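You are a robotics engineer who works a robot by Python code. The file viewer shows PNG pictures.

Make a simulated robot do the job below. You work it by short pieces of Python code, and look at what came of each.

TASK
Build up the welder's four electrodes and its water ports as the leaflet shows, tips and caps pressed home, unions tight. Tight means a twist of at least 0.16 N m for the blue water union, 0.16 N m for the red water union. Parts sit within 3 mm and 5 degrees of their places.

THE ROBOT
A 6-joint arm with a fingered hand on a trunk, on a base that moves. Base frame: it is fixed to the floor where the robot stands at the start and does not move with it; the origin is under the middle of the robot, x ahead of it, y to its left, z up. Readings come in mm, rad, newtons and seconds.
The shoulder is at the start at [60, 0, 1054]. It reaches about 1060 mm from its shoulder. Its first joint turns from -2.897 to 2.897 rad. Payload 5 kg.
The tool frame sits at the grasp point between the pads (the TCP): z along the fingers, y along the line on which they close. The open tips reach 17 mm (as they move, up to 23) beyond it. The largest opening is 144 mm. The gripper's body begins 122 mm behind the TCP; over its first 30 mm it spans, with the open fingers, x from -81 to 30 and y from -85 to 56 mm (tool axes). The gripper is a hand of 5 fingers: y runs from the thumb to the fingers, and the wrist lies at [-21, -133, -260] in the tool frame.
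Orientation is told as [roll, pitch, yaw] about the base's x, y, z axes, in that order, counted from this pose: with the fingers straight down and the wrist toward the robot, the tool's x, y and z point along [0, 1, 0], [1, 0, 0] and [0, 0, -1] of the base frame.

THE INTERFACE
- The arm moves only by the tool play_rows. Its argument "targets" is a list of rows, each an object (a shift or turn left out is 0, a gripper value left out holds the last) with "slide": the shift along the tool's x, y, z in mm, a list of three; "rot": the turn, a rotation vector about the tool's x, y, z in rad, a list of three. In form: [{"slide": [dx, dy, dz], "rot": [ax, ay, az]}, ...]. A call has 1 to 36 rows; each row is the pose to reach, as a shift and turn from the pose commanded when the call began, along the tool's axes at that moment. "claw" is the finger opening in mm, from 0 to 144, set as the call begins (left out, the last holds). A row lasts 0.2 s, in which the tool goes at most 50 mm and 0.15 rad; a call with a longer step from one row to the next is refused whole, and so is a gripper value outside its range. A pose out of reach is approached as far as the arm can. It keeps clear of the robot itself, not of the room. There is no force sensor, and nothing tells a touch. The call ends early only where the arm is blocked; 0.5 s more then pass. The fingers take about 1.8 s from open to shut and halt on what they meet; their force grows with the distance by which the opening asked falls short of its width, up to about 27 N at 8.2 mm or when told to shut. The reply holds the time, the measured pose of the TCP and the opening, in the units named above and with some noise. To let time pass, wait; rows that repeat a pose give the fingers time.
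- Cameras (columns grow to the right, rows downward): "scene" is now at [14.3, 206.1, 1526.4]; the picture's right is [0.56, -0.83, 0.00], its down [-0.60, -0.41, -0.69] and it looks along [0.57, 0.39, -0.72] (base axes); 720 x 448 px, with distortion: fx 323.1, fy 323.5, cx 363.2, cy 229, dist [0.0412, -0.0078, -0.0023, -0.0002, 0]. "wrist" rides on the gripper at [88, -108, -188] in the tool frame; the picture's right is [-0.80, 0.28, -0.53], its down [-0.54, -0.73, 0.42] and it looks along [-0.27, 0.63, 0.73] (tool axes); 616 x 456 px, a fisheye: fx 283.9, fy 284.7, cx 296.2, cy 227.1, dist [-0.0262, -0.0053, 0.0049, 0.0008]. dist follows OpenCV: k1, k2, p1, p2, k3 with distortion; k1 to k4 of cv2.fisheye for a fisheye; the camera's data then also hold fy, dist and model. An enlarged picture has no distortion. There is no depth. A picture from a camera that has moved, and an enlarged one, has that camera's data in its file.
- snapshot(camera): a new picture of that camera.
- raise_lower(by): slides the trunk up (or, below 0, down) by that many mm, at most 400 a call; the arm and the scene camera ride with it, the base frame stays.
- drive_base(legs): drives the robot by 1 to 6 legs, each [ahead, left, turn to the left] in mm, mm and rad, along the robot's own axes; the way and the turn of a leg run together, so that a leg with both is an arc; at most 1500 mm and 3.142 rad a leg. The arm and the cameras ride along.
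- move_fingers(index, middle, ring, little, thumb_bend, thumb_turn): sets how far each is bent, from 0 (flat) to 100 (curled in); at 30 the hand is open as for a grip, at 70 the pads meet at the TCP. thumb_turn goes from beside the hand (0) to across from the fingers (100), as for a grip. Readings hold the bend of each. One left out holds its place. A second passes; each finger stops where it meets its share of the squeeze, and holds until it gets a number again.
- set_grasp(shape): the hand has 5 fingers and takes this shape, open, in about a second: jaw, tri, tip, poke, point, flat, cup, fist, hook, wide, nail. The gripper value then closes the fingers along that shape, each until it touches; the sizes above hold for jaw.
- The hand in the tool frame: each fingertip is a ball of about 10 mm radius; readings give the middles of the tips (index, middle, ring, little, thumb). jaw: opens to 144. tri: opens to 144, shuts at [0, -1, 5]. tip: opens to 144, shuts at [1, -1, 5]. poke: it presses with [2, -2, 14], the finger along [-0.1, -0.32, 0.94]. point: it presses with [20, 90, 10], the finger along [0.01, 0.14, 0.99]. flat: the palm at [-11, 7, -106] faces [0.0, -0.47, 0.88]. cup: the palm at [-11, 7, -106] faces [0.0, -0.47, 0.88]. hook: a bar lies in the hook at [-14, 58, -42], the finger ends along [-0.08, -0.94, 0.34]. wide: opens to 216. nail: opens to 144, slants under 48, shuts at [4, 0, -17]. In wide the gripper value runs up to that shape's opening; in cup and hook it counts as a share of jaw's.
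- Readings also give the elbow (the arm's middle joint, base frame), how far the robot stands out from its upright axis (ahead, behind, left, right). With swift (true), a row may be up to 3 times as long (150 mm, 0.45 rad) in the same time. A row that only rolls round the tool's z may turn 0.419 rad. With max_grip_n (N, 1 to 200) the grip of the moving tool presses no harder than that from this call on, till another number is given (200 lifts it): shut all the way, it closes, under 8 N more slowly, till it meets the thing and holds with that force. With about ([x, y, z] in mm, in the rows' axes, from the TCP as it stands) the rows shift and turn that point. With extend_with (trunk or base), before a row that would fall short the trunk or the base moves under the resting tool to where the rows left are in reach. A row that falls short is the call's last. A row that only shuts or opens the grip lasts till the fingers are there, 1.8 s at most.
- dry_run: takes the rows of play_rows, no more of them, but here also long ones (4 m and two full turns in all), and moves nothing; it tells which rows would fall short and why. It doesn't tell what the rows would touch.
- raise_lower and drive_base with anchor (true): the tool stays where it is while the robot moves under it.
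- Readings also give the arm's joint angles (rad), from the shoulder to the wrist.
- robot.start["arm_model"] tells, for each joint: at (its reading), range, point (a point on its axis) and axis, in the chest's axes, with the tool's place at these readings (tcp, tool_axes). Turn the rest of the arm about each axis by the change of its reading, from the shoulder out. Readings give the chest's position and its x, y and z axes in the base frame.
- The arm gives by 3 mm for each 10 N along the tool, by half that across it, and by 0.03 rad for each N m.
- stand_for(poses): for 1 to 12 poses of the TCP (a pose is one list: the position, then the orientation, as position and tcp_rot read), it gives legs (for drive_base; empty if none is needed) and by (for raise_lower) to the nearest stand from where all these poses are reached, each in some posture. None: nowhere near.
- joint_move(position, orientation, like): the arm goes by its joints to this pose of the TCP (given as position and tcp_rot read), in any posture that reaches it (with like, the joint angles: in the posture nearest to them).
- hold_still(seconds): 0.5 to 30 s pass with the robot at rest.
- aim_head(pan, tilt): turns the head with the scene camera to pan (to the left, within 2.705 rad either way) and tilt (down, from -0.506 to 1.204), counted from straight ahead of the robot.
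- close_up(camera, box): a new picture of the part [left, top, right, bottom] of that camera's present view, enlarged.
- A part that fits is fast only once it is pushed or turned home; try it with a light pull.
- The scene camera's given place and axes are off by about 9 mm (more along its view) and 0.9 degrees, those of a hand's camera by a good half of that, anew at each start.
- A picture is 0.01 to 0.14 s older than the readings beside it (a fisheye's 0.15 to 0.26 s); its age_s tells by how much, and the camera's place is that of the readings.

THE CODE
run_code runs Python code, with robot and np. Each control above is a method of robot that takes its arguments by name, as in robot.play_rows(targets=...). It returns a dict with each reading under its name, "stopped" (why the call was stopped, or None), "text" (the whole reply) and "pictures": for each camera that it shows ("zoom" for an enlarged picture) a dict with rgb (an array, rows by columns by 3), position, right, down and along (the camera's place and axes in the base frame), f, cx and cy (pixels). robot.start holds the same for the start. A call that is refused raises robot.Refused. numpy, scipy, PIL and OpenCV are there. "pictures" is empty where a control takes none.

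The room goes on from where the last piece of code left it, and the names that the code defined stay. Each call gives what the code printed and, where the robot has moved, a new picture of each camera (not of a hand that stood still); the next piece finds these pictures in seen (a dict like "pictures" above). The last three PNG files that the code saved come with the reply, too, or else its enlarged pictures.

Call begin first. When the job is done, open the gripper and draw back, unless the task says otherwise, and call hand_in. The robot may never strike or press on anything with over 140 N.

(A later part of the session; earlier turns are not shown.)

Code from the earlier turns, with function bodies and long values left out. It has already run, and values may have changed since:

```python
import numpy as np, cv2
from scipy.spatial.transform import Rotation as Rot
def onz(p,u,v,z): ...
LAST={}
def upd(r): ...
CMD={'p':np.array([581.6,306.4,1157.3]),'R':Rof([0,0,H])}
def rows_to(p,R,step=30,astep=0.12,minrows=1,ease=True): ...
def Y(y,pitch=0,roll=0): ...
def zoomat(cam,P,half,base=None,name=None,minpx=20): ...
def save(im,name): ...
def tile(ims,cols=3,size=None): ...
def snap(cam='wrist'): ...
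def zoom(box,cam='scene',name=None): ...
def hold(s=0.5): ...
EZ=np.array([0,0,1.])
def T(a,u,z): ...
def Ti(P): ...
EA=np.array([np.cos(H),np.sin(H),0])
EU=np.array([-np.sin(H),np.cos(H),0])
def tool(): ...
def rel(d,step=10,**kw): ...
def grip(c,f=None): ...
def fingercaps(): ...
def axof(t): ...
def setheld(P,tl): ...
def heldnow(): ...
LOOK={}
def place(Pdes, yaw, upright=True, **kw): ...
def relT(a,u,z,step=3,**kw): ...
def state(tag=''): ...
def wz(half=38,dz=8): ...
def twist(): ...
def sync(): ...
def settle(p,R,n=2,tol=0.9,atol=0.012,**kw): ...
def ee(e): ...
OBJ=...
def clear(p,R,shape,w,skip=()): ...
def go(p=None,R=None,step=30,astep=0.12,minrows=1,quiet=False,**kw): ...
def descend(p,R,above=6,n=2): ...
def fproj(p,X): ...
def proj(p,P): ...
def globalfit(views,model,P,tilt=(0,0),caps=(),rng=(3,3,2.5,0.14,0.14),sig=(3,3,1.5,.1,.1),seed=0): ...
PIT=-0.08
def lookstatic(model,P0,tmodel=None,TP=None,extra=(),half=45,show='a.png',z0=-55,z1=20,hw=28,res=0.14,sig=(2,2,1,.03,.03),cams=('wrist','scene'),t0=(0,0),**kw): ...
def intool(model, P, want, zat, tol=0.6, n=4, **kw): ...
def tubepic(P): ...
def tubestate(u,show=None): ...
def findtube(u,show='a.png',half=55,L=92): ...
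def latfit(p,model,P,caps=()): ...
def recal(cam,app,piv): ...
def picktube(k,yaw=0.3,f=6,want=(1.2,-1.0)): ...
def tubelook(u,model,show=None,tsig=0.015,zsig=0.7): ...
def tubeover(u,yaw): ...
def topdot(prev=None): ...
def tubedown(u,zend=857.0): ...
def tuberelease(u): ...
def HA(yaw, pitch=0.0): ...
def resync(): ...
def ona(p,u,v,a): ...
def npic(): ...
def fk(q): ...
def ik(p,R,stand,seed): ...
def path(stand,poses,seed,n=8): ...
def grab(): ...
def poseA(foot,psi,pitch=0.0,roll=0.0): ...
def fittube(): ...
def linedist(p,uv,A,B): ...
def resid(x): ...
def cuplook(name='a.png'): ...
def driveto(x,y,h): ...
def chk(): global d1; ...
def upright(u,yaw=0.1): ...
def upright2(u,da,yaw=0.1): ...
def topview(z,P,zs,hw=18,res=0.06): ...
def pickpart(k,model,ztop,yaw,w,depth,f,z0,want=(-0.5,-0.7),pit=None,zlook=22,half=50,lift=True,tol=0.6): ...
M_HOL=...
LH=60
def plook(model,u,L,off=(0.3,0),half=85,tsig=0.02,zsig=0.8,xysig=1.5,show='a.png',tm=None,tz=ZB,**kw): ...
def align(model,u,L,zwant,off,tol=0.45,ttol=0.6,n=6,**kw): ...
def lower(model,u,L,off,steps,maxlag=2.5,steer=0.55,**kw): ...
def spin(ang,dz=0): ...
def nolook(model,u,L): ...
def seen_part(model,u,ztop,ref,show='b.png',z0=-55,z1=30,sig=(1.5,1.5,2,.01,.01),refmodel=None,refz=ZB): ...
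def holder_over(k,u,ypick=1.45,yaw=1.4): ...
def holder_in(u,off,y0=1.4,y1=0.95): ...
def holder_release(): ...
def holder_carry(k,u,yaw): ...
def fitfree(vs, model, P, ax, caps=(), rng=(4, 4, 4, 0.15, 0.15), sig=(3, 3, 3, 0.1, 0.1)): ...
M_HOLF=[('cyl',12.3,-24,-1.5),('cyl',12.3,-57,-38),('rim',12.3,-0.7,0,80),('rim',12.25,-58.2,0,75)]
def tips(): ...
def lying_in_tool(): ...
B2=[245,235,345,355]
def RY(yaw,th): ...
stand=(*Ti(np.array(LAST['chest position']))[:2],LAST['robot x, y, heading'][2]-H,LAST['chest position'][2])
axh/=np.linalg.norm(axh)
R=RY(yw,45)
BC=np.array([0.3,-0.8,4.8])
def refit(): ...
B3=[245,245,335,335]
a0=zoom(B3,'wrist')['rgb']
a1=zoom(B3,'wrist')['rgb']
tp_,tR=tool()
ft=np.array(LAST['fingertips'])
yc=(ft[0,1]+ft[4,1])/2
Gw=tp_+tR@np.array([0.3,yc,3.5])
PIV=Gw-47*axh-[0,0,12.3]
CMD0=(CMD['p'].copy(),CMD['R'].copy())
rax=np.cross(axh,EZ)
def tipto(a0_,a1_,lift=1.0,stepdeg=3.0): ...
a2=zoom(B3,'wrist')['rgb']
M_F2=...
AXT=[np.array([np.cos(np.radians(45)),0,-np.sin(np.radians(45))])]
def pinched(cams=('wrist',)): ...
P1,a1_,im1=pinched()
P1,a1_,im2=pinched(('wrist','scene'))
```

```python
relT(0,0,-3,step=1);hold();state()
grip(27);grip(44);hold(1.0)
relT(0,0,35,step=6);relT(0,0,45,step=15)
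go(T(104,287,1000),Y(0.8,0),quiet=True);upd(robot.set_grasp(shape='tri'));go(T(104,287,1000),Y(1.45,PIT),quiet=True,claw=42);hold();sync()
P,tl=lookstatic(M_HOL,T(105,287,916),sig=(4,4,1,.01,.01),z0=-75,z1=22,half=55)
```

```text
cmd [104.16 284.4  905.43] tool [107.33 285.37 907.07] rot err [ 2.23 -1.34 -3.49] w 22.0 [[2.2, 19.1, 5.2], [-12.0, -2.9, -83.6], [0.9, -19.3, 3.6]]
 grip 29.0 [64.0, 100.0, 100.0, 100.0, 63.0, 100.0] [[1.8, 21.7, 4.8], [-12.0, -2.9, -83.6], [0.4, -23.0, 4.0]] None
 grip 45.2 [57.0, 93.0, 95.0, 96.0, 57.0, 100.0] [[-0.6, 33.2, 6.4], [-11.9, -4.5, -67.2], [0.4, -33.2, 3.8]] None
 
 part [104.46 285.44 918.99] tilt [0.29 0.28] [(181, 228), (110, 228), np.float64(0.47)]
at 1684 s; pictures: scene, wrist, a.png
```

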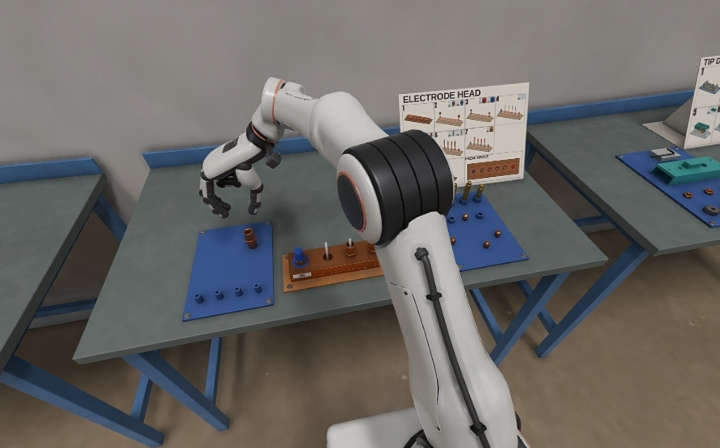

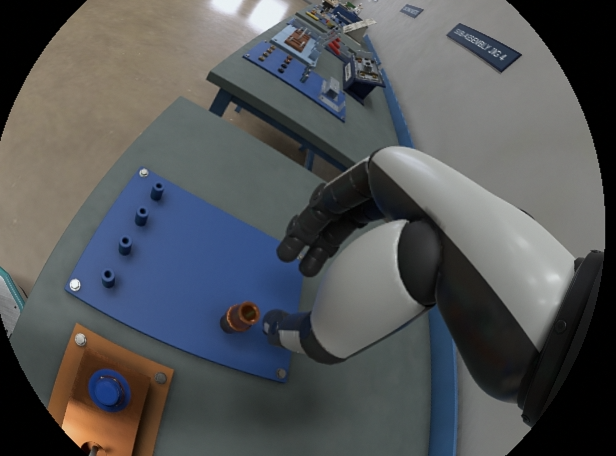

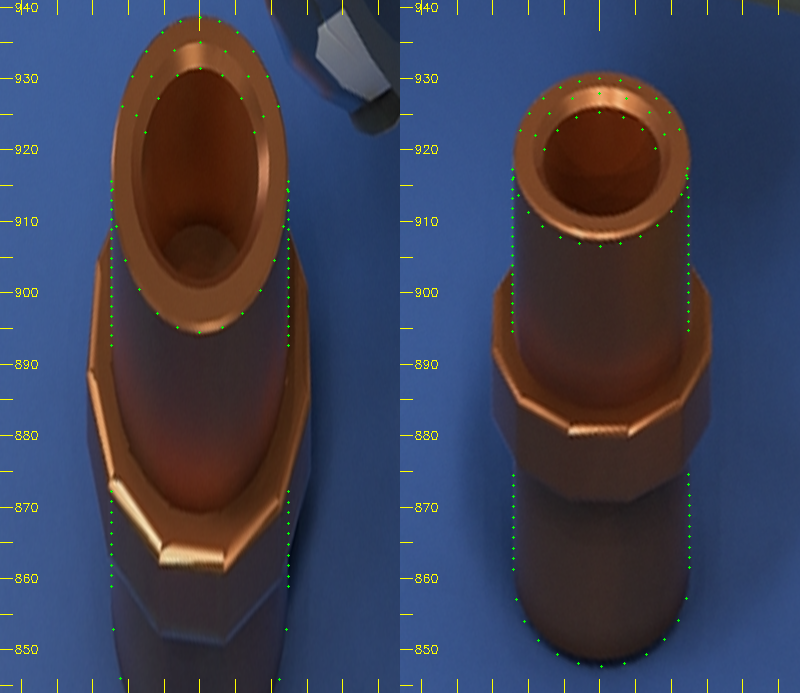

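```python
def pick2(k,model,ztop,yaw,w,depth,claw,z0,want=(-0.3,-0.7),pit=None,zlook=22,half=50,tol=0.5,shape='tri'):
    pit=PIT if pit is None else pit
    a,u=OBJ[k][:2];R=Y(yaw,pit)
    print('clear',clear(T(a,u,ztop-depth),R,shape,w,skip=(k,)))
    go(T(a,u,max(CMD['p'][2],ztop+70)),R,quiet=True,claw=w,max_grip_n=200);hold();sync()
    settle(T(a,u,ztop+zlook),R,n=0,step=20)
    P,tl=lookstatic(model,T(a,u,ztop),sig=(2,2,0.1,.003,.003),show='a.png',z0=z0,z1=22,half=half,cams=('wrist',))
    descend(P-[0,0,depth+5]-R@[want[0],want[1],5],R,above=5,n=1)
    P,tl=intool(model,P,np.array(want),-(depth+5),tol=tol,n=5,sig=(1.5,1.5,0.1,.003,.003),z0=z0,z1=22,half=half)
    setheld(P,(0,0));a1=zoom(B3,'wrist')['rgb'];grip(claw,200);hold(0.7);a2=zoom(B3,'wrist')['rgb']
    save(tile([a1,a2],2,400),'c.png')
    return P
def inhand(model,tag=''):
    P0,t0=heldnow();z=zoomat('wrist',P0-[0,0,20],45);tp_,tR=tool()
    r=globalfit([z],model,P0,t0,fingercaps(),rng=(3,3,.01,.1,.1),sig=(2,2,1,.06,.06))
    print(' ',tag,'top in tool',tR.T@(r[0]-tp_),'axis',np.degrees((tR.T@axof(r[1]))[:2]),round(r[2]/r[3],2),'w',LAST['width'],tips());return r
OBJ['H1']=[106.5,286.5,15,916]
P=pick2('H1',M_HOL,916,1.45,42,7,13,-75)
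inhand(M_HOL,'gripped');relT(0,0,4,step=2);hold();inhand(M_HOL,'lifted');ims=[zoom(B3,'wrist')['rgb']]
for i,(da,du) in enumerate(((0,40),(-40,0),(0,-40),(40,0),(-40,40),(40,-40))):
    relT(da,du,0,step=20);hold();inhand(M_HOL,i)
ims.append(zoom(B3,'wrist')['rgb']);save(tile(ims,2,400),'b.png')
```

```text
clear (91.1, 'bu')
 settled 0 [106.85 284.01 937.14] err [-0.85  2.36  0.86] [ 1.22 -1.18  2.59] w 41.9
 
 part [106.69 288.23 916.07] tilt [0.03 0.16] [(141, 228), np.float64(0.56)]
 settled 1 [106.12 290.   914.54] err [ 0.59 -1.35 -0.43] [ 2.12 -1.53  1.6 ] w 41.9
 cmd [106.48 288.27 908.89] tool [106.6  289.39 909.56] rot err [-2.56  2.   -2.7 ] w 41.9 [[12.2, 30.5, 5.9], [-11.4, 30.9, 5.7], [-0.2, -31.5, 4.0]]
 
 part [105.74 287.62 916.14] tilt [0.17 0.02] [(148, 228), np.float64(0.6)]
   in tool [ 0.66 -2.29  5.25]
 
 part [106.36 287.94 916.2 ] tilt [0.13 0.02] [(142, 228), np.float64(0.57)]
   in tool [-0.15 -0.86  5.11]
 grip 17.6 [66.0, 66.0, 100.0, 100.0, 65.0, 100.0] [[14.1, 16.8, 4.9], [-12.7, 18.0, 4.2], [-0.7, -18.2, 3.5]] None
  gripped top in tool [ 0.56  2.   -6.71] axis [0.9 4.3] 0.39 w 16.4 [[11.7, 16.3, 6.3], [-12.7, 18.0, 4.2], [-0.7, -18.2, 3.5]]
  lifted top in tool [ 0.61  1.5  -6.74] axis [1.24 3.07] 0.39 w 17.4 [[12.7, 17.9, 4.9], [-12.7, 18.0, 4.2], [-0.7, -18.2, 3.5]]
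  0 top in tool [ 0.58  1.52 -6.74] axis [1.18 3.07] 0.4 w 17.4 [[12.7, 17.9, 4.9], [-12.7, 18.0, 4.2], [-0.7, -18.2, 3.5]]
  1 top in tool [-1.18  3.23 -6.61] axis [-0.24  2.26] 0.43 w 17.1 [[11.9, 16.8, 5.3], [-12.7, 18.0, 4.2], [-0.7, -18.2, 3.5]]
  2 top in tool [-0.7   2.8  -6.64] axis [0.24 4.13] 0.59 w 16.9 [[12.2, 16.8, 4.8], [-12.7, 18.0, 4.2], [-1.1, -18.8, 4.1]]
  3 top in tool [-1.12  3.22 -6.62] axis [-0.65  3.84] 0.54 w 18.2 [[12.2, 16.8, 4.8], [-13.1, 17.7, 5.0], [-1.1, -18.8, 4.1]]
  4 top in tool [-1.13  3.22 -6.61] axis [-0.44  3.6 ] 0.54 w 18.0 [[12.2, 16.8, 4.8], [-13.1, 17.7, 5.0], [-0.7, -18.7, 4.1]]
  5 top in tool [-1.22  3.23 -6.61] axis [-0.45  3.67] 0.52 w 18.1 [[12.2, 16.8, 4.8], [-13.1, 17.7, 5.0], [-0.7, -18.7, 4.1]]
at 1707 s; pictures: scene, wrist, a.png, c.png, b.png
```

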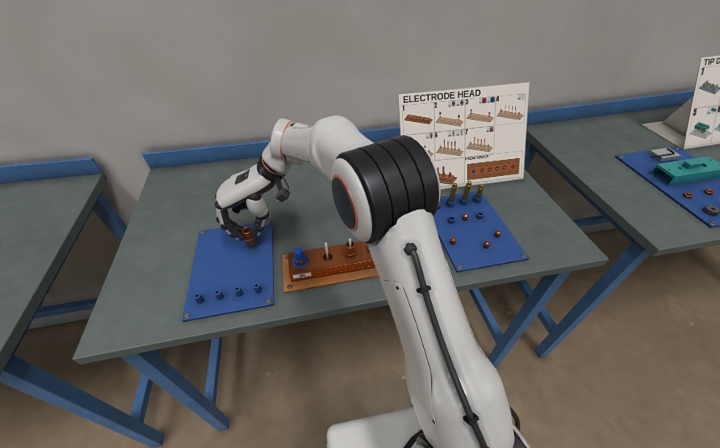

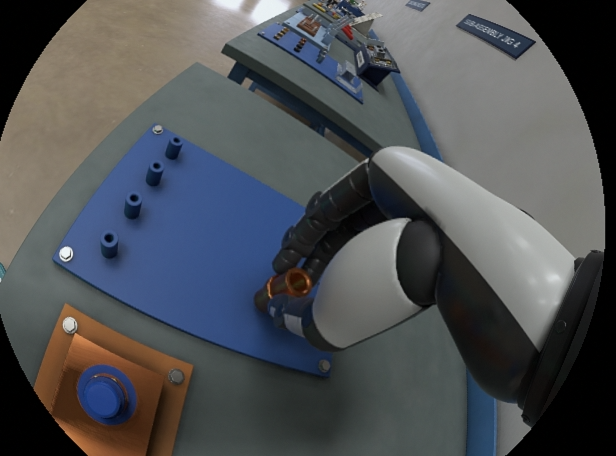

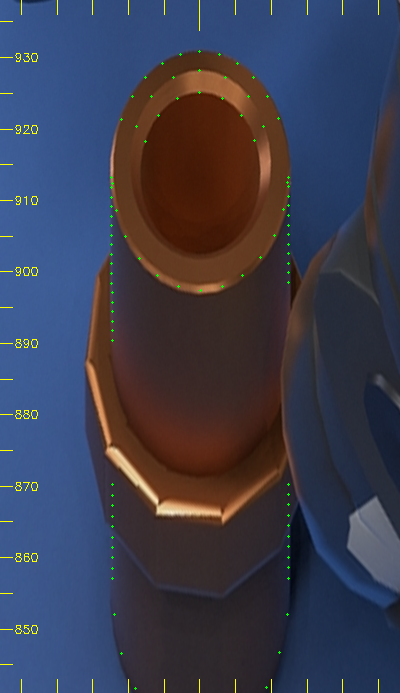

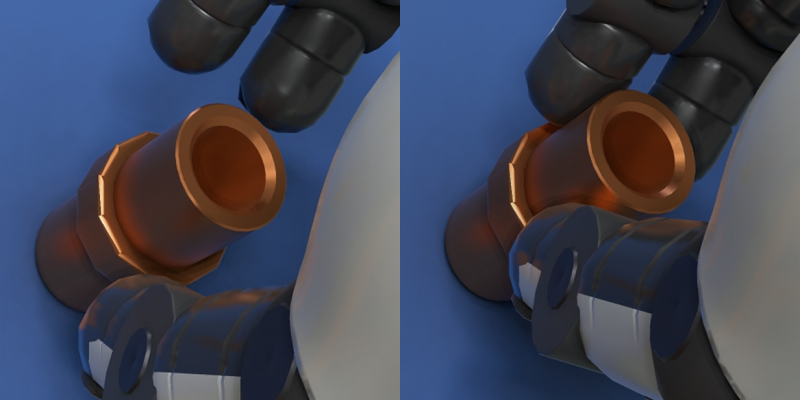

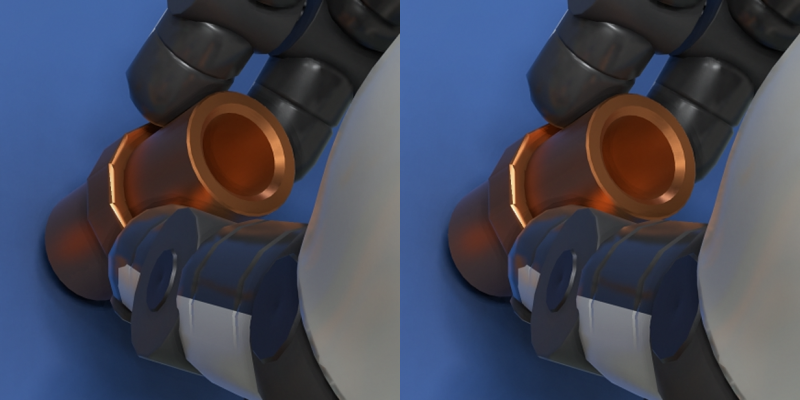

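```python
r=inhand(M_HOL);setheld(r[0],r[1])
def guard(lo):
    if LAST['width']<lo: raise RuntimeError('part lost')
u=90;yaw=1.5
rel([0,0,1030-CMD['p'][2]],step=15,quiet=True);guard(12);OBJ.pop('H1')
go(T(70,u+20,1035),Y(yaw,PIT),step=20,quiet=True);guard(12)
p,R=place(T(0.3,u,948+LH+22),yaw);go(p,R,step=15,quiet=True);hold();sync();guard(12)
p,R=place(T(0.3,u,948+LH+14),yaw);settle(p,R,n=0,step=10)
off=Ti(findtube(u,show=None)[0])[:2]-[0,u]
plook(M_HOL,u,LH,off,tsig=0.06,zsig=1.5,xysig=3)
assert LOOK['score']>0.4
print(align(M_HOL,u,LH,952.5,off),off,tips())
```

```text
top in tool [-1.2   3.23 -6.61] axis [-0.41  3.62] 0.51 w 18.1 [[12.2, 16.8, 4.8], [-13.1, 17.7, 5.0], [-0.7, -18.7, 4.1]]
 settled 0 [  -2.69   87.56 1015.09] err [1.67 0.06 0.09] [ 0.06 -4.82  3.28] w 12.0
 tube top [ -0.05  90.28 947.6 ] tilt [ 0.04 -0.03] [(190, 190), (190, 190)] foot [ -0.12  90.33 855.6 ]
 low end [-2.22  5.76] z 962.9 tilt [ 1.39 -1.93] shift [0.49 3.75 0.9 ] w 12.0 give 0.0 0.08 | wrist reg [-0.95 0.2 ] [(63, 66)] scene reg [ 0.07 -0.23] [(51, 66)]
Traceback (most recent call last):
  File "code176", line 11, in <module>
    assert LOOK['score']>0.4
           ^^^^^^^^^^^^^^^^^
AssertionError
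at 1715 s; pictures: scene, wrist, a.png
```

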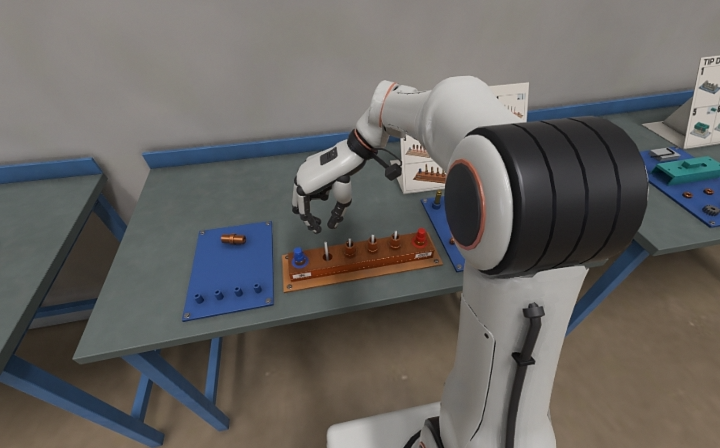

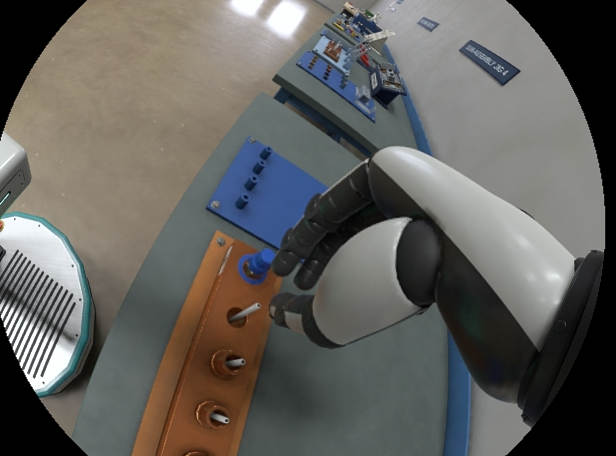

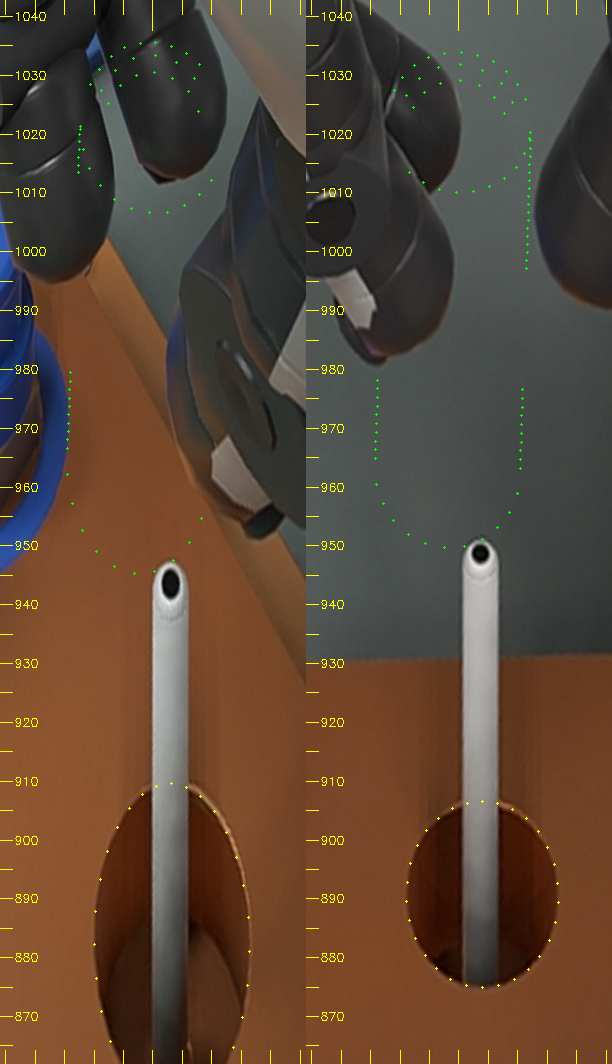

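```python
go(T(20,130,1040),Y(1.45,0),quiet=True,claw=40);go(T(150,350,975),Y(1.3,0),quiet=True);hold();resync()
sc_=snap('scene');Pg=onz(sc_,233,239,871);print(Ti(Pg))
zs=zoomat('scene',Pg,60);zw=zoomat('wrist',Pg,60);save(zs['rgb'],'a.png');save(zw['rgb'],'b.png')
```

```text
[132.38 337.73 871.  ]
at 1719 s; pictures: scene, wrist, a.png, b.png
```

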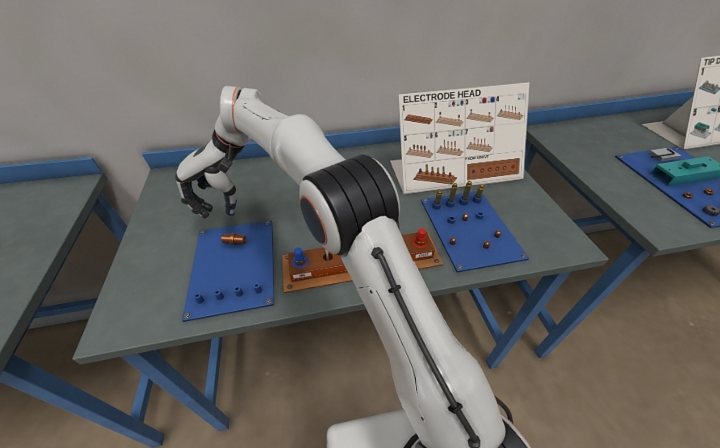

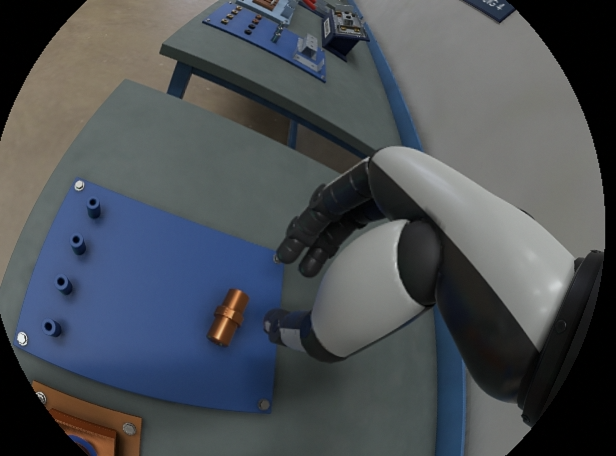

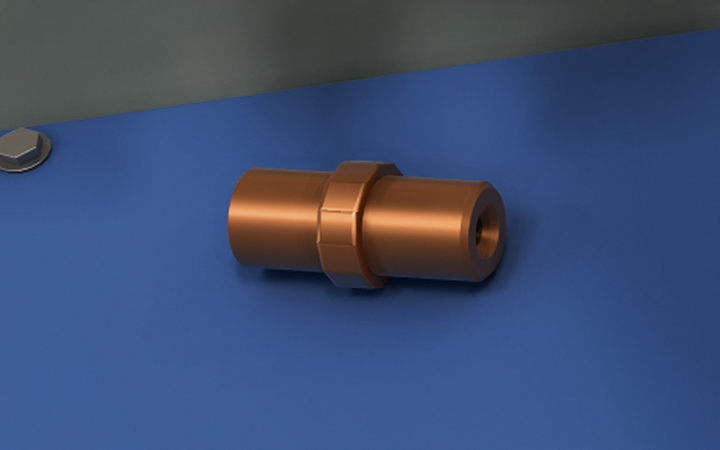

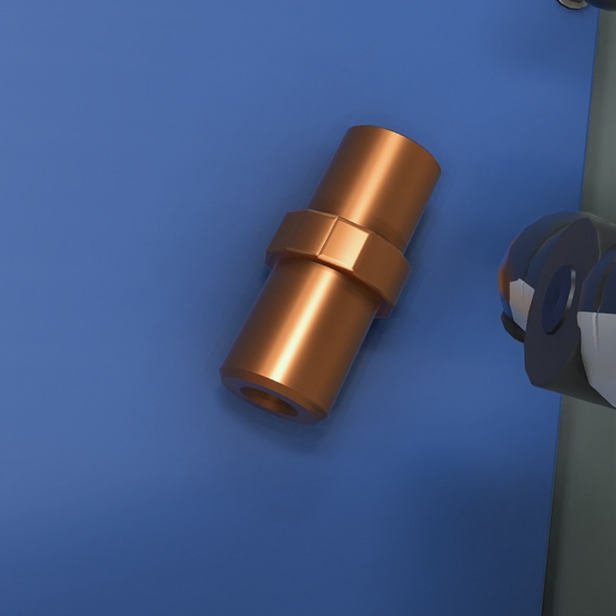

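```python
axh=0.33*EA+0.94*EU;axh/=np.linalg.norm(axh)
Ph,axh,sc,im=fitfree([zs,zw],M_HOLF,Pg+30*axh,axh,fingercaps(),rng=(6,6,6,.15,.15));print(Ti(Ph),ee(axh),sc,Ti(Ph-30*axh));save(im,'a.png')
yw=np.arctan2(-axh@EA,axh@EU);print(yw)
qn=LAST['joint angles'];G=Ph-13*axh;PIV=G-47*axh-[0,0,12.3];rax=np.cross(axh,EZ)
q,e,_=path(stand,[(CMD['p'],CMD['R']),(G+[0,0,80],RY(yw,0)),(G,RY(yw,50))],qn,n=12)
for a in range(0,91,10):
    Q=Rot.from_rotvec(rax*np.radians(a)).as_matrix();q,e,pts=ik(PIV+Q@(G-PIV),Q@RY(yw,50),stand,q);print(a,np.round(q[[0,1,3,4,5,6]],2),round(e,3))
```

```text
[137.96 365.04 874.53] [0.28 0.96 0.01] 0.51 [129.51 336.26 874.31]
-0.2855983948772717
0 [-0.85  1.45  0.21 -1.73  2.14 -0.  ] 0.142
10 [-0.83  1.41  0.21 -1.6   2.08  0.1 ] 0.061
20 [-0.8   1.19  0.54 -1.39  1.84  0.4 ] 0.0
30 [-0.77  0.94  0.93 -1.2   1.52  0.71] 0.0
40 [-0.73  0.77  1.19 -1.07  1.24  0.93] 0.0
50 [-0.68  0.63  1.41 -0.98  0.97  1.12] 0.0
60 [-0.63  0.53  1.59 -0.92  0.7   1.31] 0.0
70 [-0.57  0.45  1.75 -0.92  0.43  1.53] 0.0
80 [-0.51  0.4   1.89 -1.24  0.17  2.05] 0.0
90 [-0.44  0.39  2.    0.08 -0.19  0.97] 0.0
at 1719 s; pictures: a.png
```

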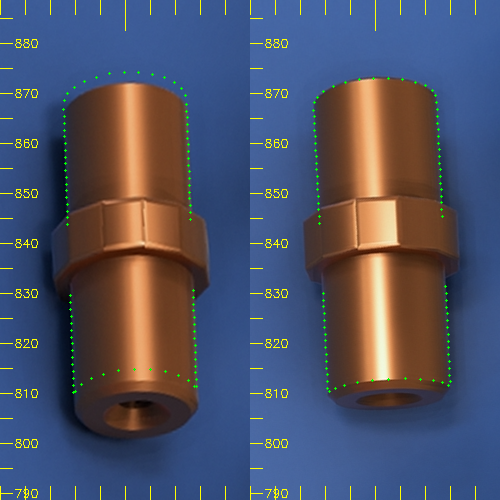

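```python
upd(robot.set_grasp(shape='tip'))
axh[2]=0;axh/=np.linalg.norm(axh);yw=np.arctan2(axh@EU,axh@EA);R=Y(yw,0)
def fixz(Pguess,axg,zc=871.2,rng=4):
    zw=zoomat('wrist',Pguess-30*axg,60)
    P1,a1_,sc,im=fitfree([zw],M_HOLF,Pguess,axg,fingercaps(),rng=(rng,rng,rng,.06,.06),sig=(3,3,3,.03,.03))
    C1=P1-30*a1_;d=(C1-zw['position']);C1=C1+d*(zc-C1[2])/d[2];a1_[2]=0;a1_/=np.linalg.norm(a1_);print(' lying',Ti(C1),ee(a1_),sc);return C1,a1_,im
C1,axh,im=fixz(Ph,axh)
pt=C1+R@[-0.5,0.5,-5]
go(pt+[0,0,90],R,quiet=True,claw=76);hold();sync()
settle(pt+[0,0,36],R,n=1,step=15)
C1,axh,im=fixz(C1+30*axh,axh);pt=C1+R@[-0.5,0.5,-5]
descend(pt,R,above=8,n=1)
save(zoomat('wrist',C1,65)['rgb'],'a.png');save(zoomat('scene',C1,65)['rgb'],'b.png')
print(robot.dry_run(targets=rows_to(T(85,320,885),Y(0.5+np.pi/2),20,0.1,1))['text'])
```

```text
lying [130.51 337.24 871.2 ] [0.28 0.96 0.  ] 0.61
 settled 1 [131.28 337.42 913.79] err [-0.17  0.13 -1.59] [-0.39  1.46  4.06] w 76.6
 lying [130.55 337.2  871.2 ] [0.27 0.96 0.  ] 0.58
 settled 1 [131.63 337.72 884.24] err [-0.41 -0.28 -0.04] [-0.1   1.25  3.76] w 76.6
 cmd [131.07 337.5  876.18] tool [132.63 337.2  876.  ] rot err [-0.68 -2.43 -5.55] w 76.6 [[-0.4, 47.9, 6.6], [-12.6, -5.6, -66.9], [0.6, -49.6, 4.9]]
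every row is in reach
fingertips at the last pose, as now bent (base frame): [[582.0, 835.0, 878.0], [626.0, 803.0, 951.0], [646.0, 813.0, 963.0], [660.0, 822.0, 972.0], [645.0, 760.0, 879.0]]
at 1729 s; pictures: scene, wrist, a.png, b.png
```

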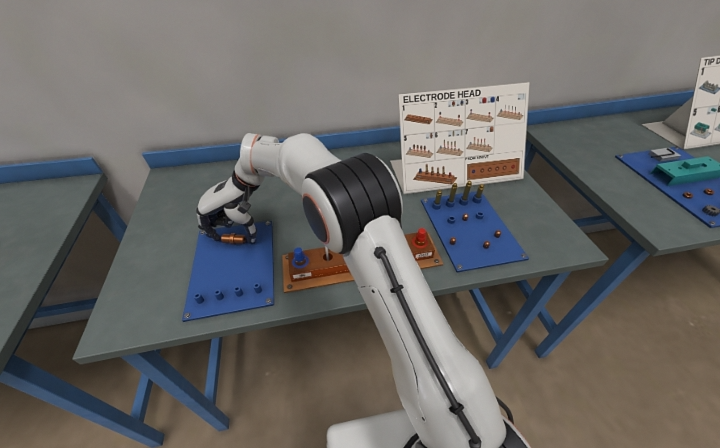

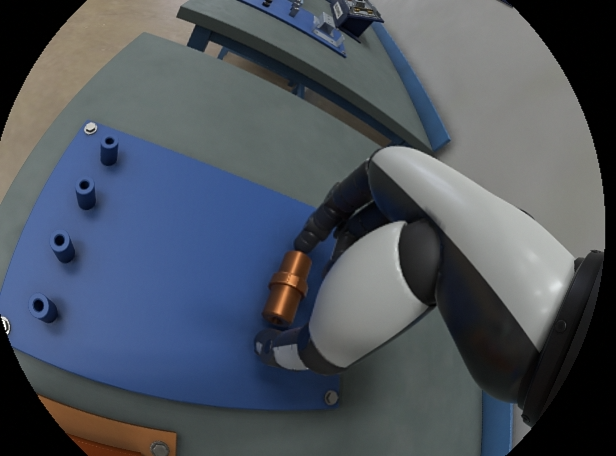

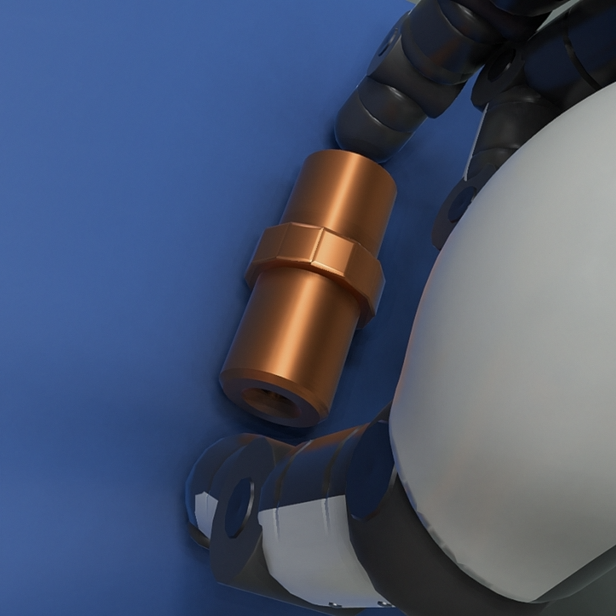

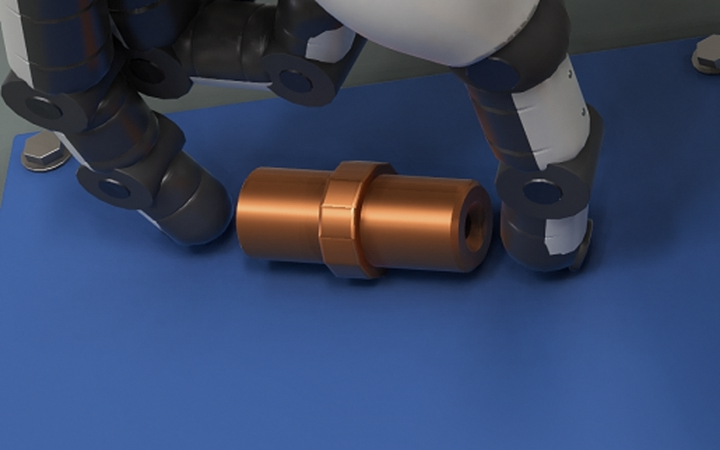

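```python
relT(-1.2,0,0);grip(43,24);hold(0.5);a1=zoom(B2,'wrist')['rgb']
relT(0,0,8,step=2);hold();state();a2=zoom(B2,'wrist')['rgb']
go(T(85,320,884),Y(0.5+np.pi/2),step=10,astep=0.08,quiet=True);hold();state();a3=zoom(B2,'wrist')['rgb']
save(tile([a1,a2,a3],3,400),'a.png')
tp_,_=tool();relT(0,0,875.3-tp_[2],step=1.5);hold();state()
grip(58);grip(74);relT(0,0,30,step=6);relT(0,0,50,step=15)
go(T(110,335,965),Y(1.3),quiet=True,claw=42);hold();sync()
axh=Y(0.5)[:,0].copy();C1,axh,im=fixz(T(85,320,871)+30*axh,axh,rng=6);save(im,'b.png')
```

```text
grip 47.8 [57.0, 97.0, 99.0, 100.0, 56.0, 100.0] [[0.4, 32.2, 4.7], [-11.9, -4.6, -76.9], [-0.1, -37.7, 4.1]] None
 cmd [129.87 337.5  884.18] tool [131.26 338.21 884.37] rot err [ 1.49 -1.86 -5.14] w 47.7 [[0.3, 31.8, 5.2], [-11.9, -3.2, -83.8], [0.0, -36.2, 4.0]]
 cmd [ 85. 320. 884.] tool [ 86.34 320.02 883.64] rot err [ 3.13 -0.42 -5.67] w 47.9 [[0.4, 31.0, 4.9], [-11.9, -3.2, -83.8], [0.4, -36.0, 4.2]]
 cmd [ 85.   320.   875.66] tool [ 85.62 320.89 875.83] rot err [ 3.42 -0.92 -5.42] w 47.7 [[0.4, 31.0, 5.4], [-11.9, -3.2, -83.8], [0.9, -36.3, 5.0]]
 grip 58.9 [55.0, 100.0, 100.0, 100.0, 53.0, 100.0] [[-0.4, 36.1, 4.4], [-11.9, -3.2, -83.8], [0.3, -42.8, 3.5]] None
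 grip 77.1 [47.0, 93.0, 96.0, 96.0, 49.0, 100.0] [[0.6, 49.6, 5.7], [-12.7, -5.1, -67.0], [-0.3, -53.5, 4.0]] None
 lying [ 82.03 324.74 871.2 ] [-0.48  0.88  0.  ] 0.55
at 1747 s; pictures: scene, wrist, a.png, b.png
```

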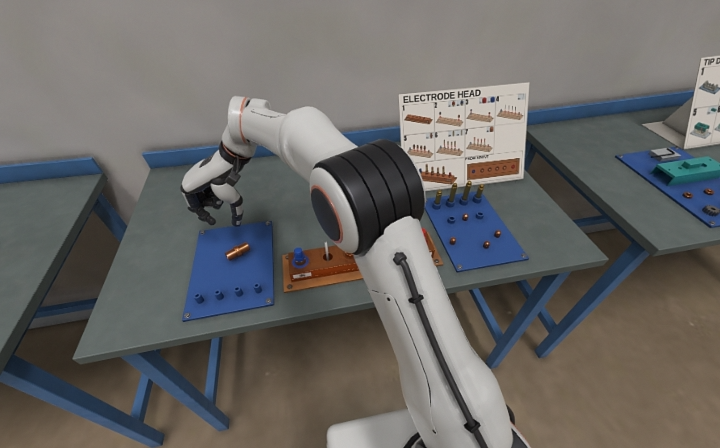

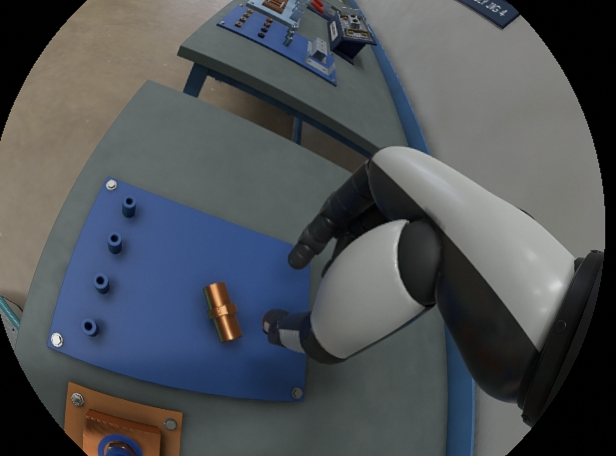

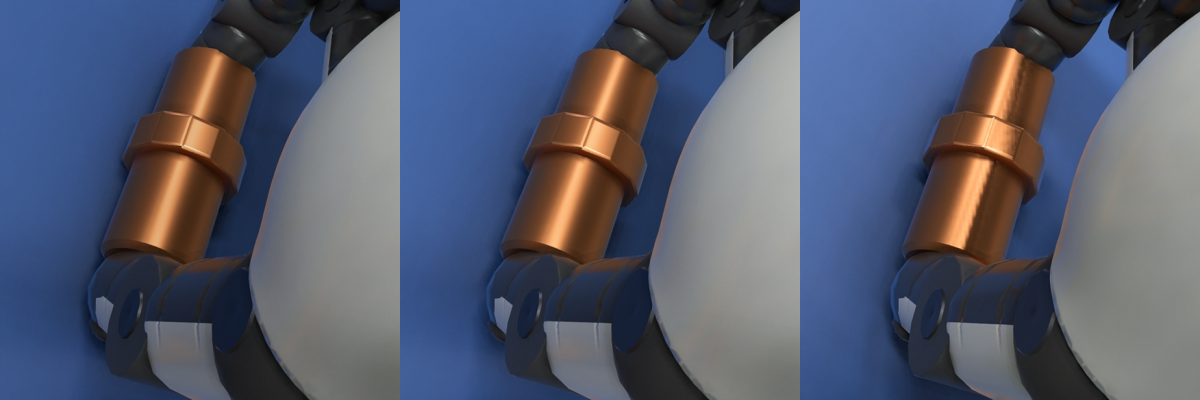

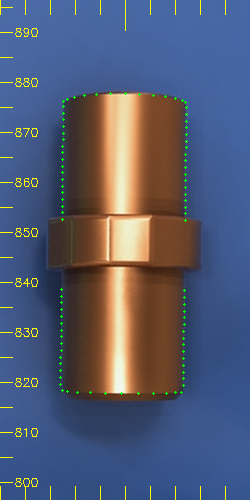

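```python
Ph=C1+30*axh;yw=np.arctan2(-axh@EA,axh@EU);G=Ph-13*axh;R=RY(yw,45);pt=G-R@BC
go(pt+[0,0,90],RY(yw,0),quiet=True);go(pt+[0,0,70],R,quiet=True);hold();sync()
settle(pt+[0,0,28],R,n=1,step=12)
P1,P2,im=refit()
Ph=(P2+Ph)/2;G=Ph-13*axh;pt=G-R@BC-[0,0,0.6]
descend(pt,R,above=7,n=1)
P1,P2,im=refit();save(im,'a.png');save(wz(45),'b.png');print(tips())
```

```text
settled 0 [ 73.11 343.32 902.33] err [ 0.11 -0.43  0.48] [-0.25 -4.73  2.39] w 40.3
[ 67.42 350.43 871.99] [ 68.78 349.58 871.2 ] [-0.47  0.88 -0.  ] 0.63 G in tool [18.51 -1.5  24.38] [18.09 -0.71 25.91]
 settled 1 [ 73.73 342.2  880.9 ] err [-0.06 -0.12  0.31] [0.57 4.19 1.8 ] w 40.3
 cmd [ 73.63 342.08 874.36] tool [ 73.96 341.51 874.95] rot err [-1.45 -1.88 -3.13] w 40.3 [[0.3, 30.8, 5.8], [-11.5, -5.1, -67.1], [-0.4, -31.4, 3.9]]
[ 67.16 350.3  872.21] [ 69.54 348.83 871.2 ] [-0.47  0.88 -0.  ] 0.56 G in tool [ 0.51 -1.79  3.38] [-0.48 -0.4   5.81]
[[0.3, 30.8, 5.8], [-11.5, -5.1, -67.1], [-0.4, -31.4, 3.9]]
at 1757 s; pictures: scene, wrist, a.png, b.png
```

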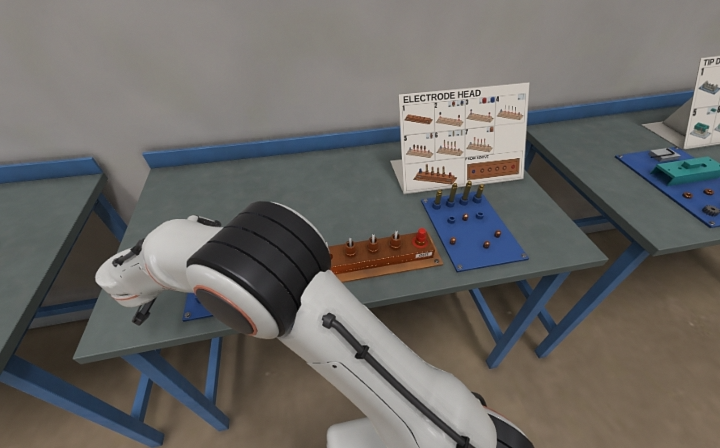

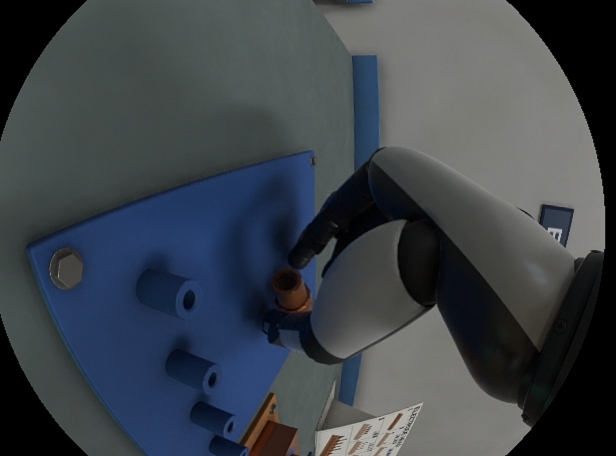

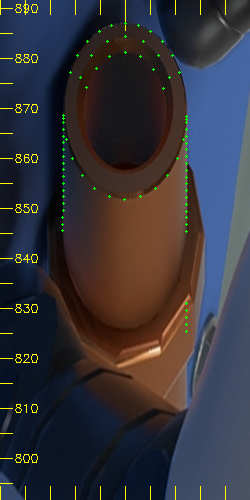

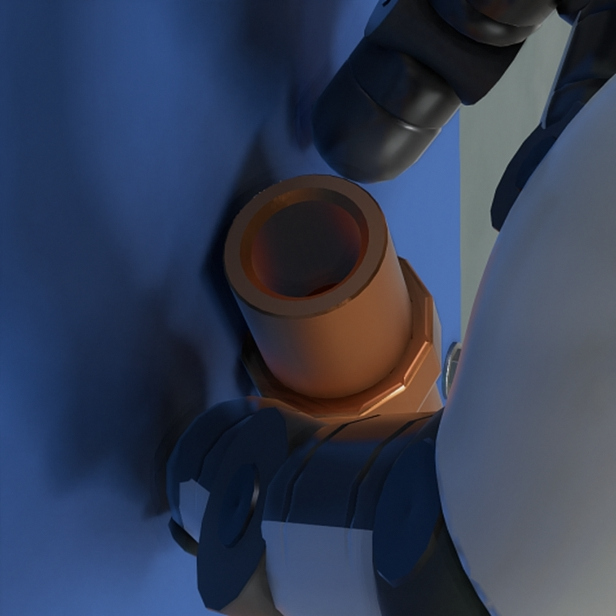

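```python
relT(0,0,-0.8);hold();grip(16,200);hold(1.0);state()
tp_,tR=tool();ft=np.array(LAST['fingertips']);yc=(ft[0,1]+ft[4,1])/2
Gw=tp_+tR@np.array([0.3,yc,3.5]);Gw[2]=871.2
PIV=Gw-47*axh-[0,0,12.3];CMD0=(CMD['p'].copy(),CMD['R'].copy());rax=np.cross(axh,EZ)
AXT[0]=np.array([np.cos(np.radians(45)),0,-np.sin(np.radians(45))])
ims=[]
for a0_,a1x in ((0,15),(15,50),(50,89)):
    tipto(a0_,a1x,lift=1.5,stepdeg=2.7);P1,a1_,im=pinched();ims.append(im)
    if abs(np.degrees(np.arcsin(a1_[2]))-a1x)>7 or LAST['width']<19: print('off');break
save(tile(ims),'a.png');save(zoomat('scene',P1-[0,0,30],70)['rgb'],'b.png')
```

```text
grip 24.0 [64.0, 97.0, 99.0, 100.0, 64.0, 100.0] [[0.6, 20.5, 5.1], [-11.9, -4.8, -76.6], [0.0, -19.7, 2.4]] None
 cmd [ 73.63 342.08 873.56] tool [ 74.46 342.77 874.11] rot err [-0.66 -3.46 -3.48] w 25.0 [[0.6, 20.5, 5.1], [-11.9, -2.9, -83.5], [0.3, -21.2, 3.4]]
None
 cmd [ 76.23 337.27 884.56] tool [ 76.3  337.58 886.23] rot err [-2.23 -4.48 -0.91] w 21.7 [[0.6, 20.5, 5.1], [-12.1, -2.6, -83.9], [0.6, -19.8, 3.9]]
[-0.813, 0.565, 0.0, 1.639, -1.314, 0.798, 0.728]
 top [ 71.7  346.68 889.39] axis [-0.43  0.85  0.32] elev 18.5 side 1.6 lowest z 859.4 G in tool [-1.33 -0.07  1.92] 0.62 [[0.6, 20.5, 5.1], [-12.1, -2.6, -83.9], [0.6, -19.8, 3.9]]
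None
 cmd [ 87.31 316.79 904.71] tool [ 88.21 316.9  904.31] rot err [-4.59 -4.   -8.84] w 21.8 [[2.4, 20.4, 5.4], [-11.9, -2.3, -82.8], [-0.2, -19.6, 3.3]]
[-0.499, 0.445, 0.0, 1.71, 0.098, 0.396, -0.239]
 top [ 86.09 323.11 911.69] axis [-0.28  0.51  0.81] elev 54.5 side -0.3 lowest z 856.1 G in tool [-1.31  1.16  3.12] 0.63 [[2.4, 20.4, 5.4], [-11.9, -2.3, -82.8], [-0.2, -19.6, 3.3]]
None
 cmd [103.55 286.79 907.01] tool [102.86 287.02 908.42] rot err [ 1.52  1.82 -2.09] w 21.8 [[1.3, 19.7, 5.1], [-11.9, -2.3, -82.8], [0.6, -18.8, 3.9]]
[-0.173, 0.642, 0.0, 1.627, 1.052, 0.983, -1.26]
 top [103.36 287.73 919.37] axis [ 0.04 -0.04  1.  ] elev 86.8 side 0.7 lowest z 858.8 G in tool [-0.62  0.62  2.22] 0.65 [[1.3, 19.7, 5.1], [-11.9, -2.3, -82.8], [0.6, -18.8, 3.9]]
at 1770 s; pictures: scene, wrist, a.png, b.png
```

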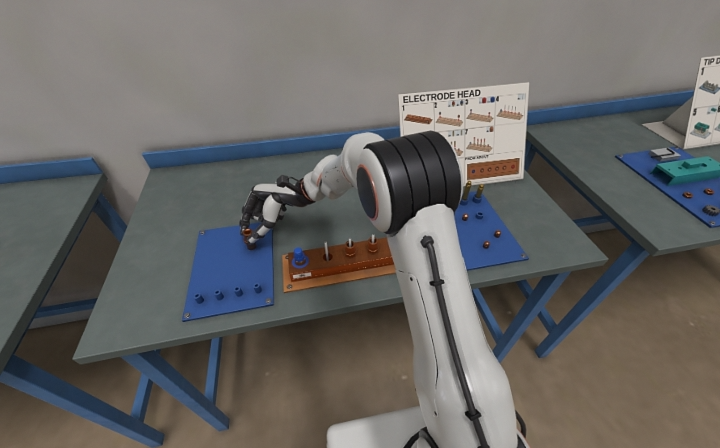

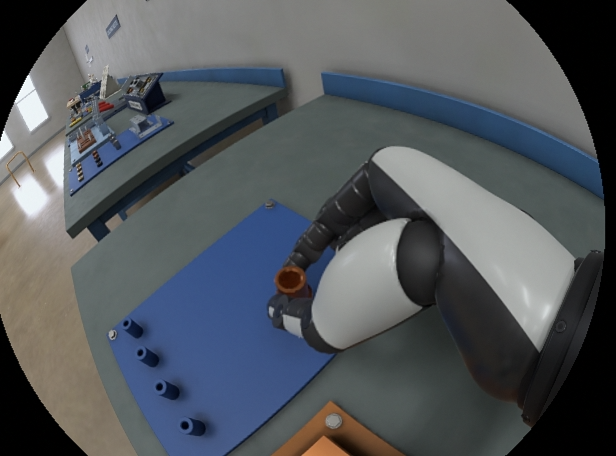

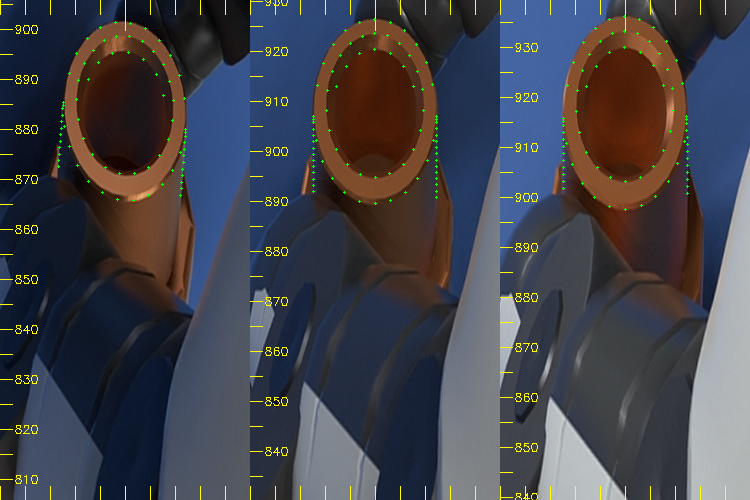

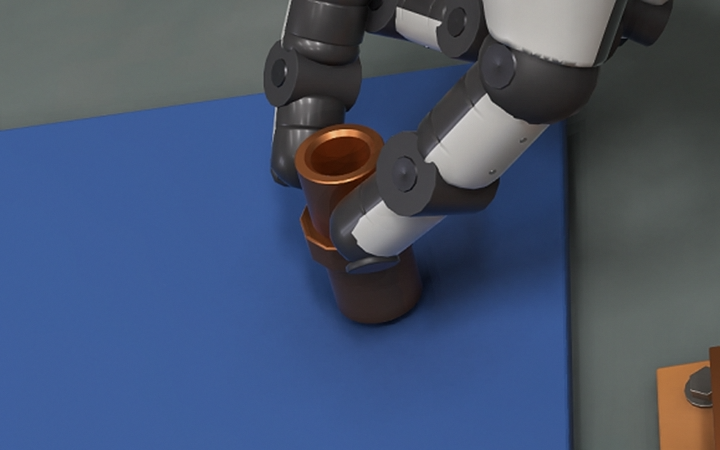

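```python
relT(0,0,-3,step=1);hold();state()
grip(27);grip(44);hold(1.0)
relT(0,0,35,step=6);relT(0,0,45,step=15)
go(T(104,287,1000),Y(0.8,0),quiet=True);upd(robot.set_grasp(shape='tri'));go(T(104,287,1000),Y(1.45,PIT),quiet=True,claw=42);hold();sync()
P,tl=lookstatic(M_HOL,T(104,288,916),sig=(4,4,.1,.003,.003),z0=-75,z1=22,half=55,cams=('wrist',))
OBJ['H1']=[*Ti(P)[:2],15,916]
P=pick2('H1',M_HOL,916,1.45,42,7,13,-75)
def shiftpx(a,b,box):
    x0,y0,x1,y1=box;g=lambda im:cv2.GaussianBlur(im.astype(np.float32).mean(2),(0,0),1.5)
    ga,gb=g(a),g(b);r=cv2.matchTemplate(gb,ga[y0:y1,x0:x1],cv2.TM_CCOEFF_NORMED);y,x=np.unravel_index(r.argmax(),r.shape);return np.array([x-x0,y-y0]),round(float(r.max()),2)
def sliptest(P,n=4,dz=2.0,rr=11):
    w0=zoom(B3,'wrist');s0=zoomat('scene',P-[0,0,25],40);c=proj(w0,heldnow()[0])[0].astype(int);pw=w0['f']/225;h=int(rr*pw)
    cs=proj(s0,P)[0].astype(int);ps=s0['f']/np.linalg.norm(P-s0['position']);hs=int(rr*ps);z0=tool()[0][2];ims=[w0['rgb']]
    for i in range(n):
        relT(0,0,dz,step=1);hold(1.0);w=zoom(B3,'wrist');s=zoomat('scene',P-[0,0,25],40)
        d,q=shiftpx(w0['rgb'],w['rgb'],(c[0]-h,c[1]-h,c[0]+h,c[1]+h));ds,qs=shiftpx(s0['rgb'],s['rgb'],(cs[0]-hs,max(cs[1]-hs,0),cs[0]+hs,cs[1]+hs))
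        print(' tool rose',round(tool()[0][2]-z0,1),'in hand mm',d/pw,q,'scene mm',ds/ps,qs,'w',LAST['width'],tips())
    ims.append(w['rgb']);save(tile(ims,2,400),'b.png');save(tile([s0['rgb'],s['rgb']],2,400),'a.png')
sliptest(P)
```

```text
cmd [103.55 286.79 904.01] tool [103.31 286.4  907.35] rot err [ 3.94  2.39 -2.25] w 21.8 [[2.3, 19.8, 5.1], [-11.9, -2.3, -82.8], [1.9, -18.7, 2.6]]
 grip 29.3 [62.0, 96.0, 98.0, 99.0, 63.0, 100.0] [[0.0, 23.7, 4.9], [-12.4, -5.8, -72.3], [-0.2, -22.5, 4.3]] None
 grip 42.6 [57.0, 93.0, 95.0, 96.0, 58.0, 100.0] [[-0.3, 31.9, 5.6], [-12.9, -5.7, -67.1], [0.1, -33.9, 3.1]] None
 
 part [102.28 291.15 916.06] tilt [0.26 0.21] [(134, 228), np.float64(0.53)]
clear (90.5, 'bu')
 settled 0 [101.83 291.63 938.91] err [ 0.54 -0.37 -0.91] [ 1.   -3.99  7.71] w 43.5
 
 part [101.89 291.26 916.05] tilt [0.01 0.23] [(129, 228), np.float64(0.54)]
 settled 1 [101.62 290.79 914.11] err [-0.16  0.78 -0.01] [-0.13  1.18  1.77] w 43.5
 cmd [101.63 291.75 909.09] tool [101.77 291.57 908.87] rot err [-1.21  0.55 -5.5 ] w 43.5 [[11.7, 31.4, 5.8], [-12.7, 31.5, 6.1], [-0.8, -32.0, 4.0]]
 
 part [102.83 290.26 916.14] tilt [0.13 0.1 ] [(155, 228), np.float64(0.58)]
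   in tool [-1.19 -1.57  4.62]
 
 part [101.2  291.09 916.2 ] tilt [0.16 0.02] [(153, 228), np.float64(0.57)]
   in tool [-0.63 -0.34  4.78]
 grip 19.3 [67.0, 67.0, 100.0, 100.0, 64.0, 100.0] [[11.6, 16.3, 5.2], [-13.0, 16.5, 5.2], [1.3, -18.0, 2.9]] None
 tool rose 1.8 in hand mm [0.   0.12] 0.98 scene mm [-0.75 -1.25] 1.0 w 18.9 [[13.1, 16.1, 5.4], [-13.0, 16.5, 5.2], [-0.2, -19.8, 3.5]]
 tool rose 4.8 in hand mm [0.   0.12] 0.98 scene mm [-0.75 -2.49] 1.0 w 18.9 [[13.1, 16.1, 5.4], [-13.0, 16.5, 5.2], [-0.2, -19.8, 3.5]]
 tool rose 6.2 in hand mm [0.   0.12] 0.98 scene mm [-2.74 -3.24] 0.99 w 18.9 [[13.1, 16.1, 5.4], [-13.0, 16.5, 5.2], [-0.2, -19.8, 3.5]]
 tool rose 7.8 in hand mm [0.   0.12] 0.96 scene mm [-2.74 -5.48] 1.0 w 18.9 [[13.1, 16.1, 5.4], [-13.0, 16.5, 5.2], [-0.2, -19.8, 3.5]]
at 1801 s; pictures: scene, wrist, c.png, b.png, a.png
```

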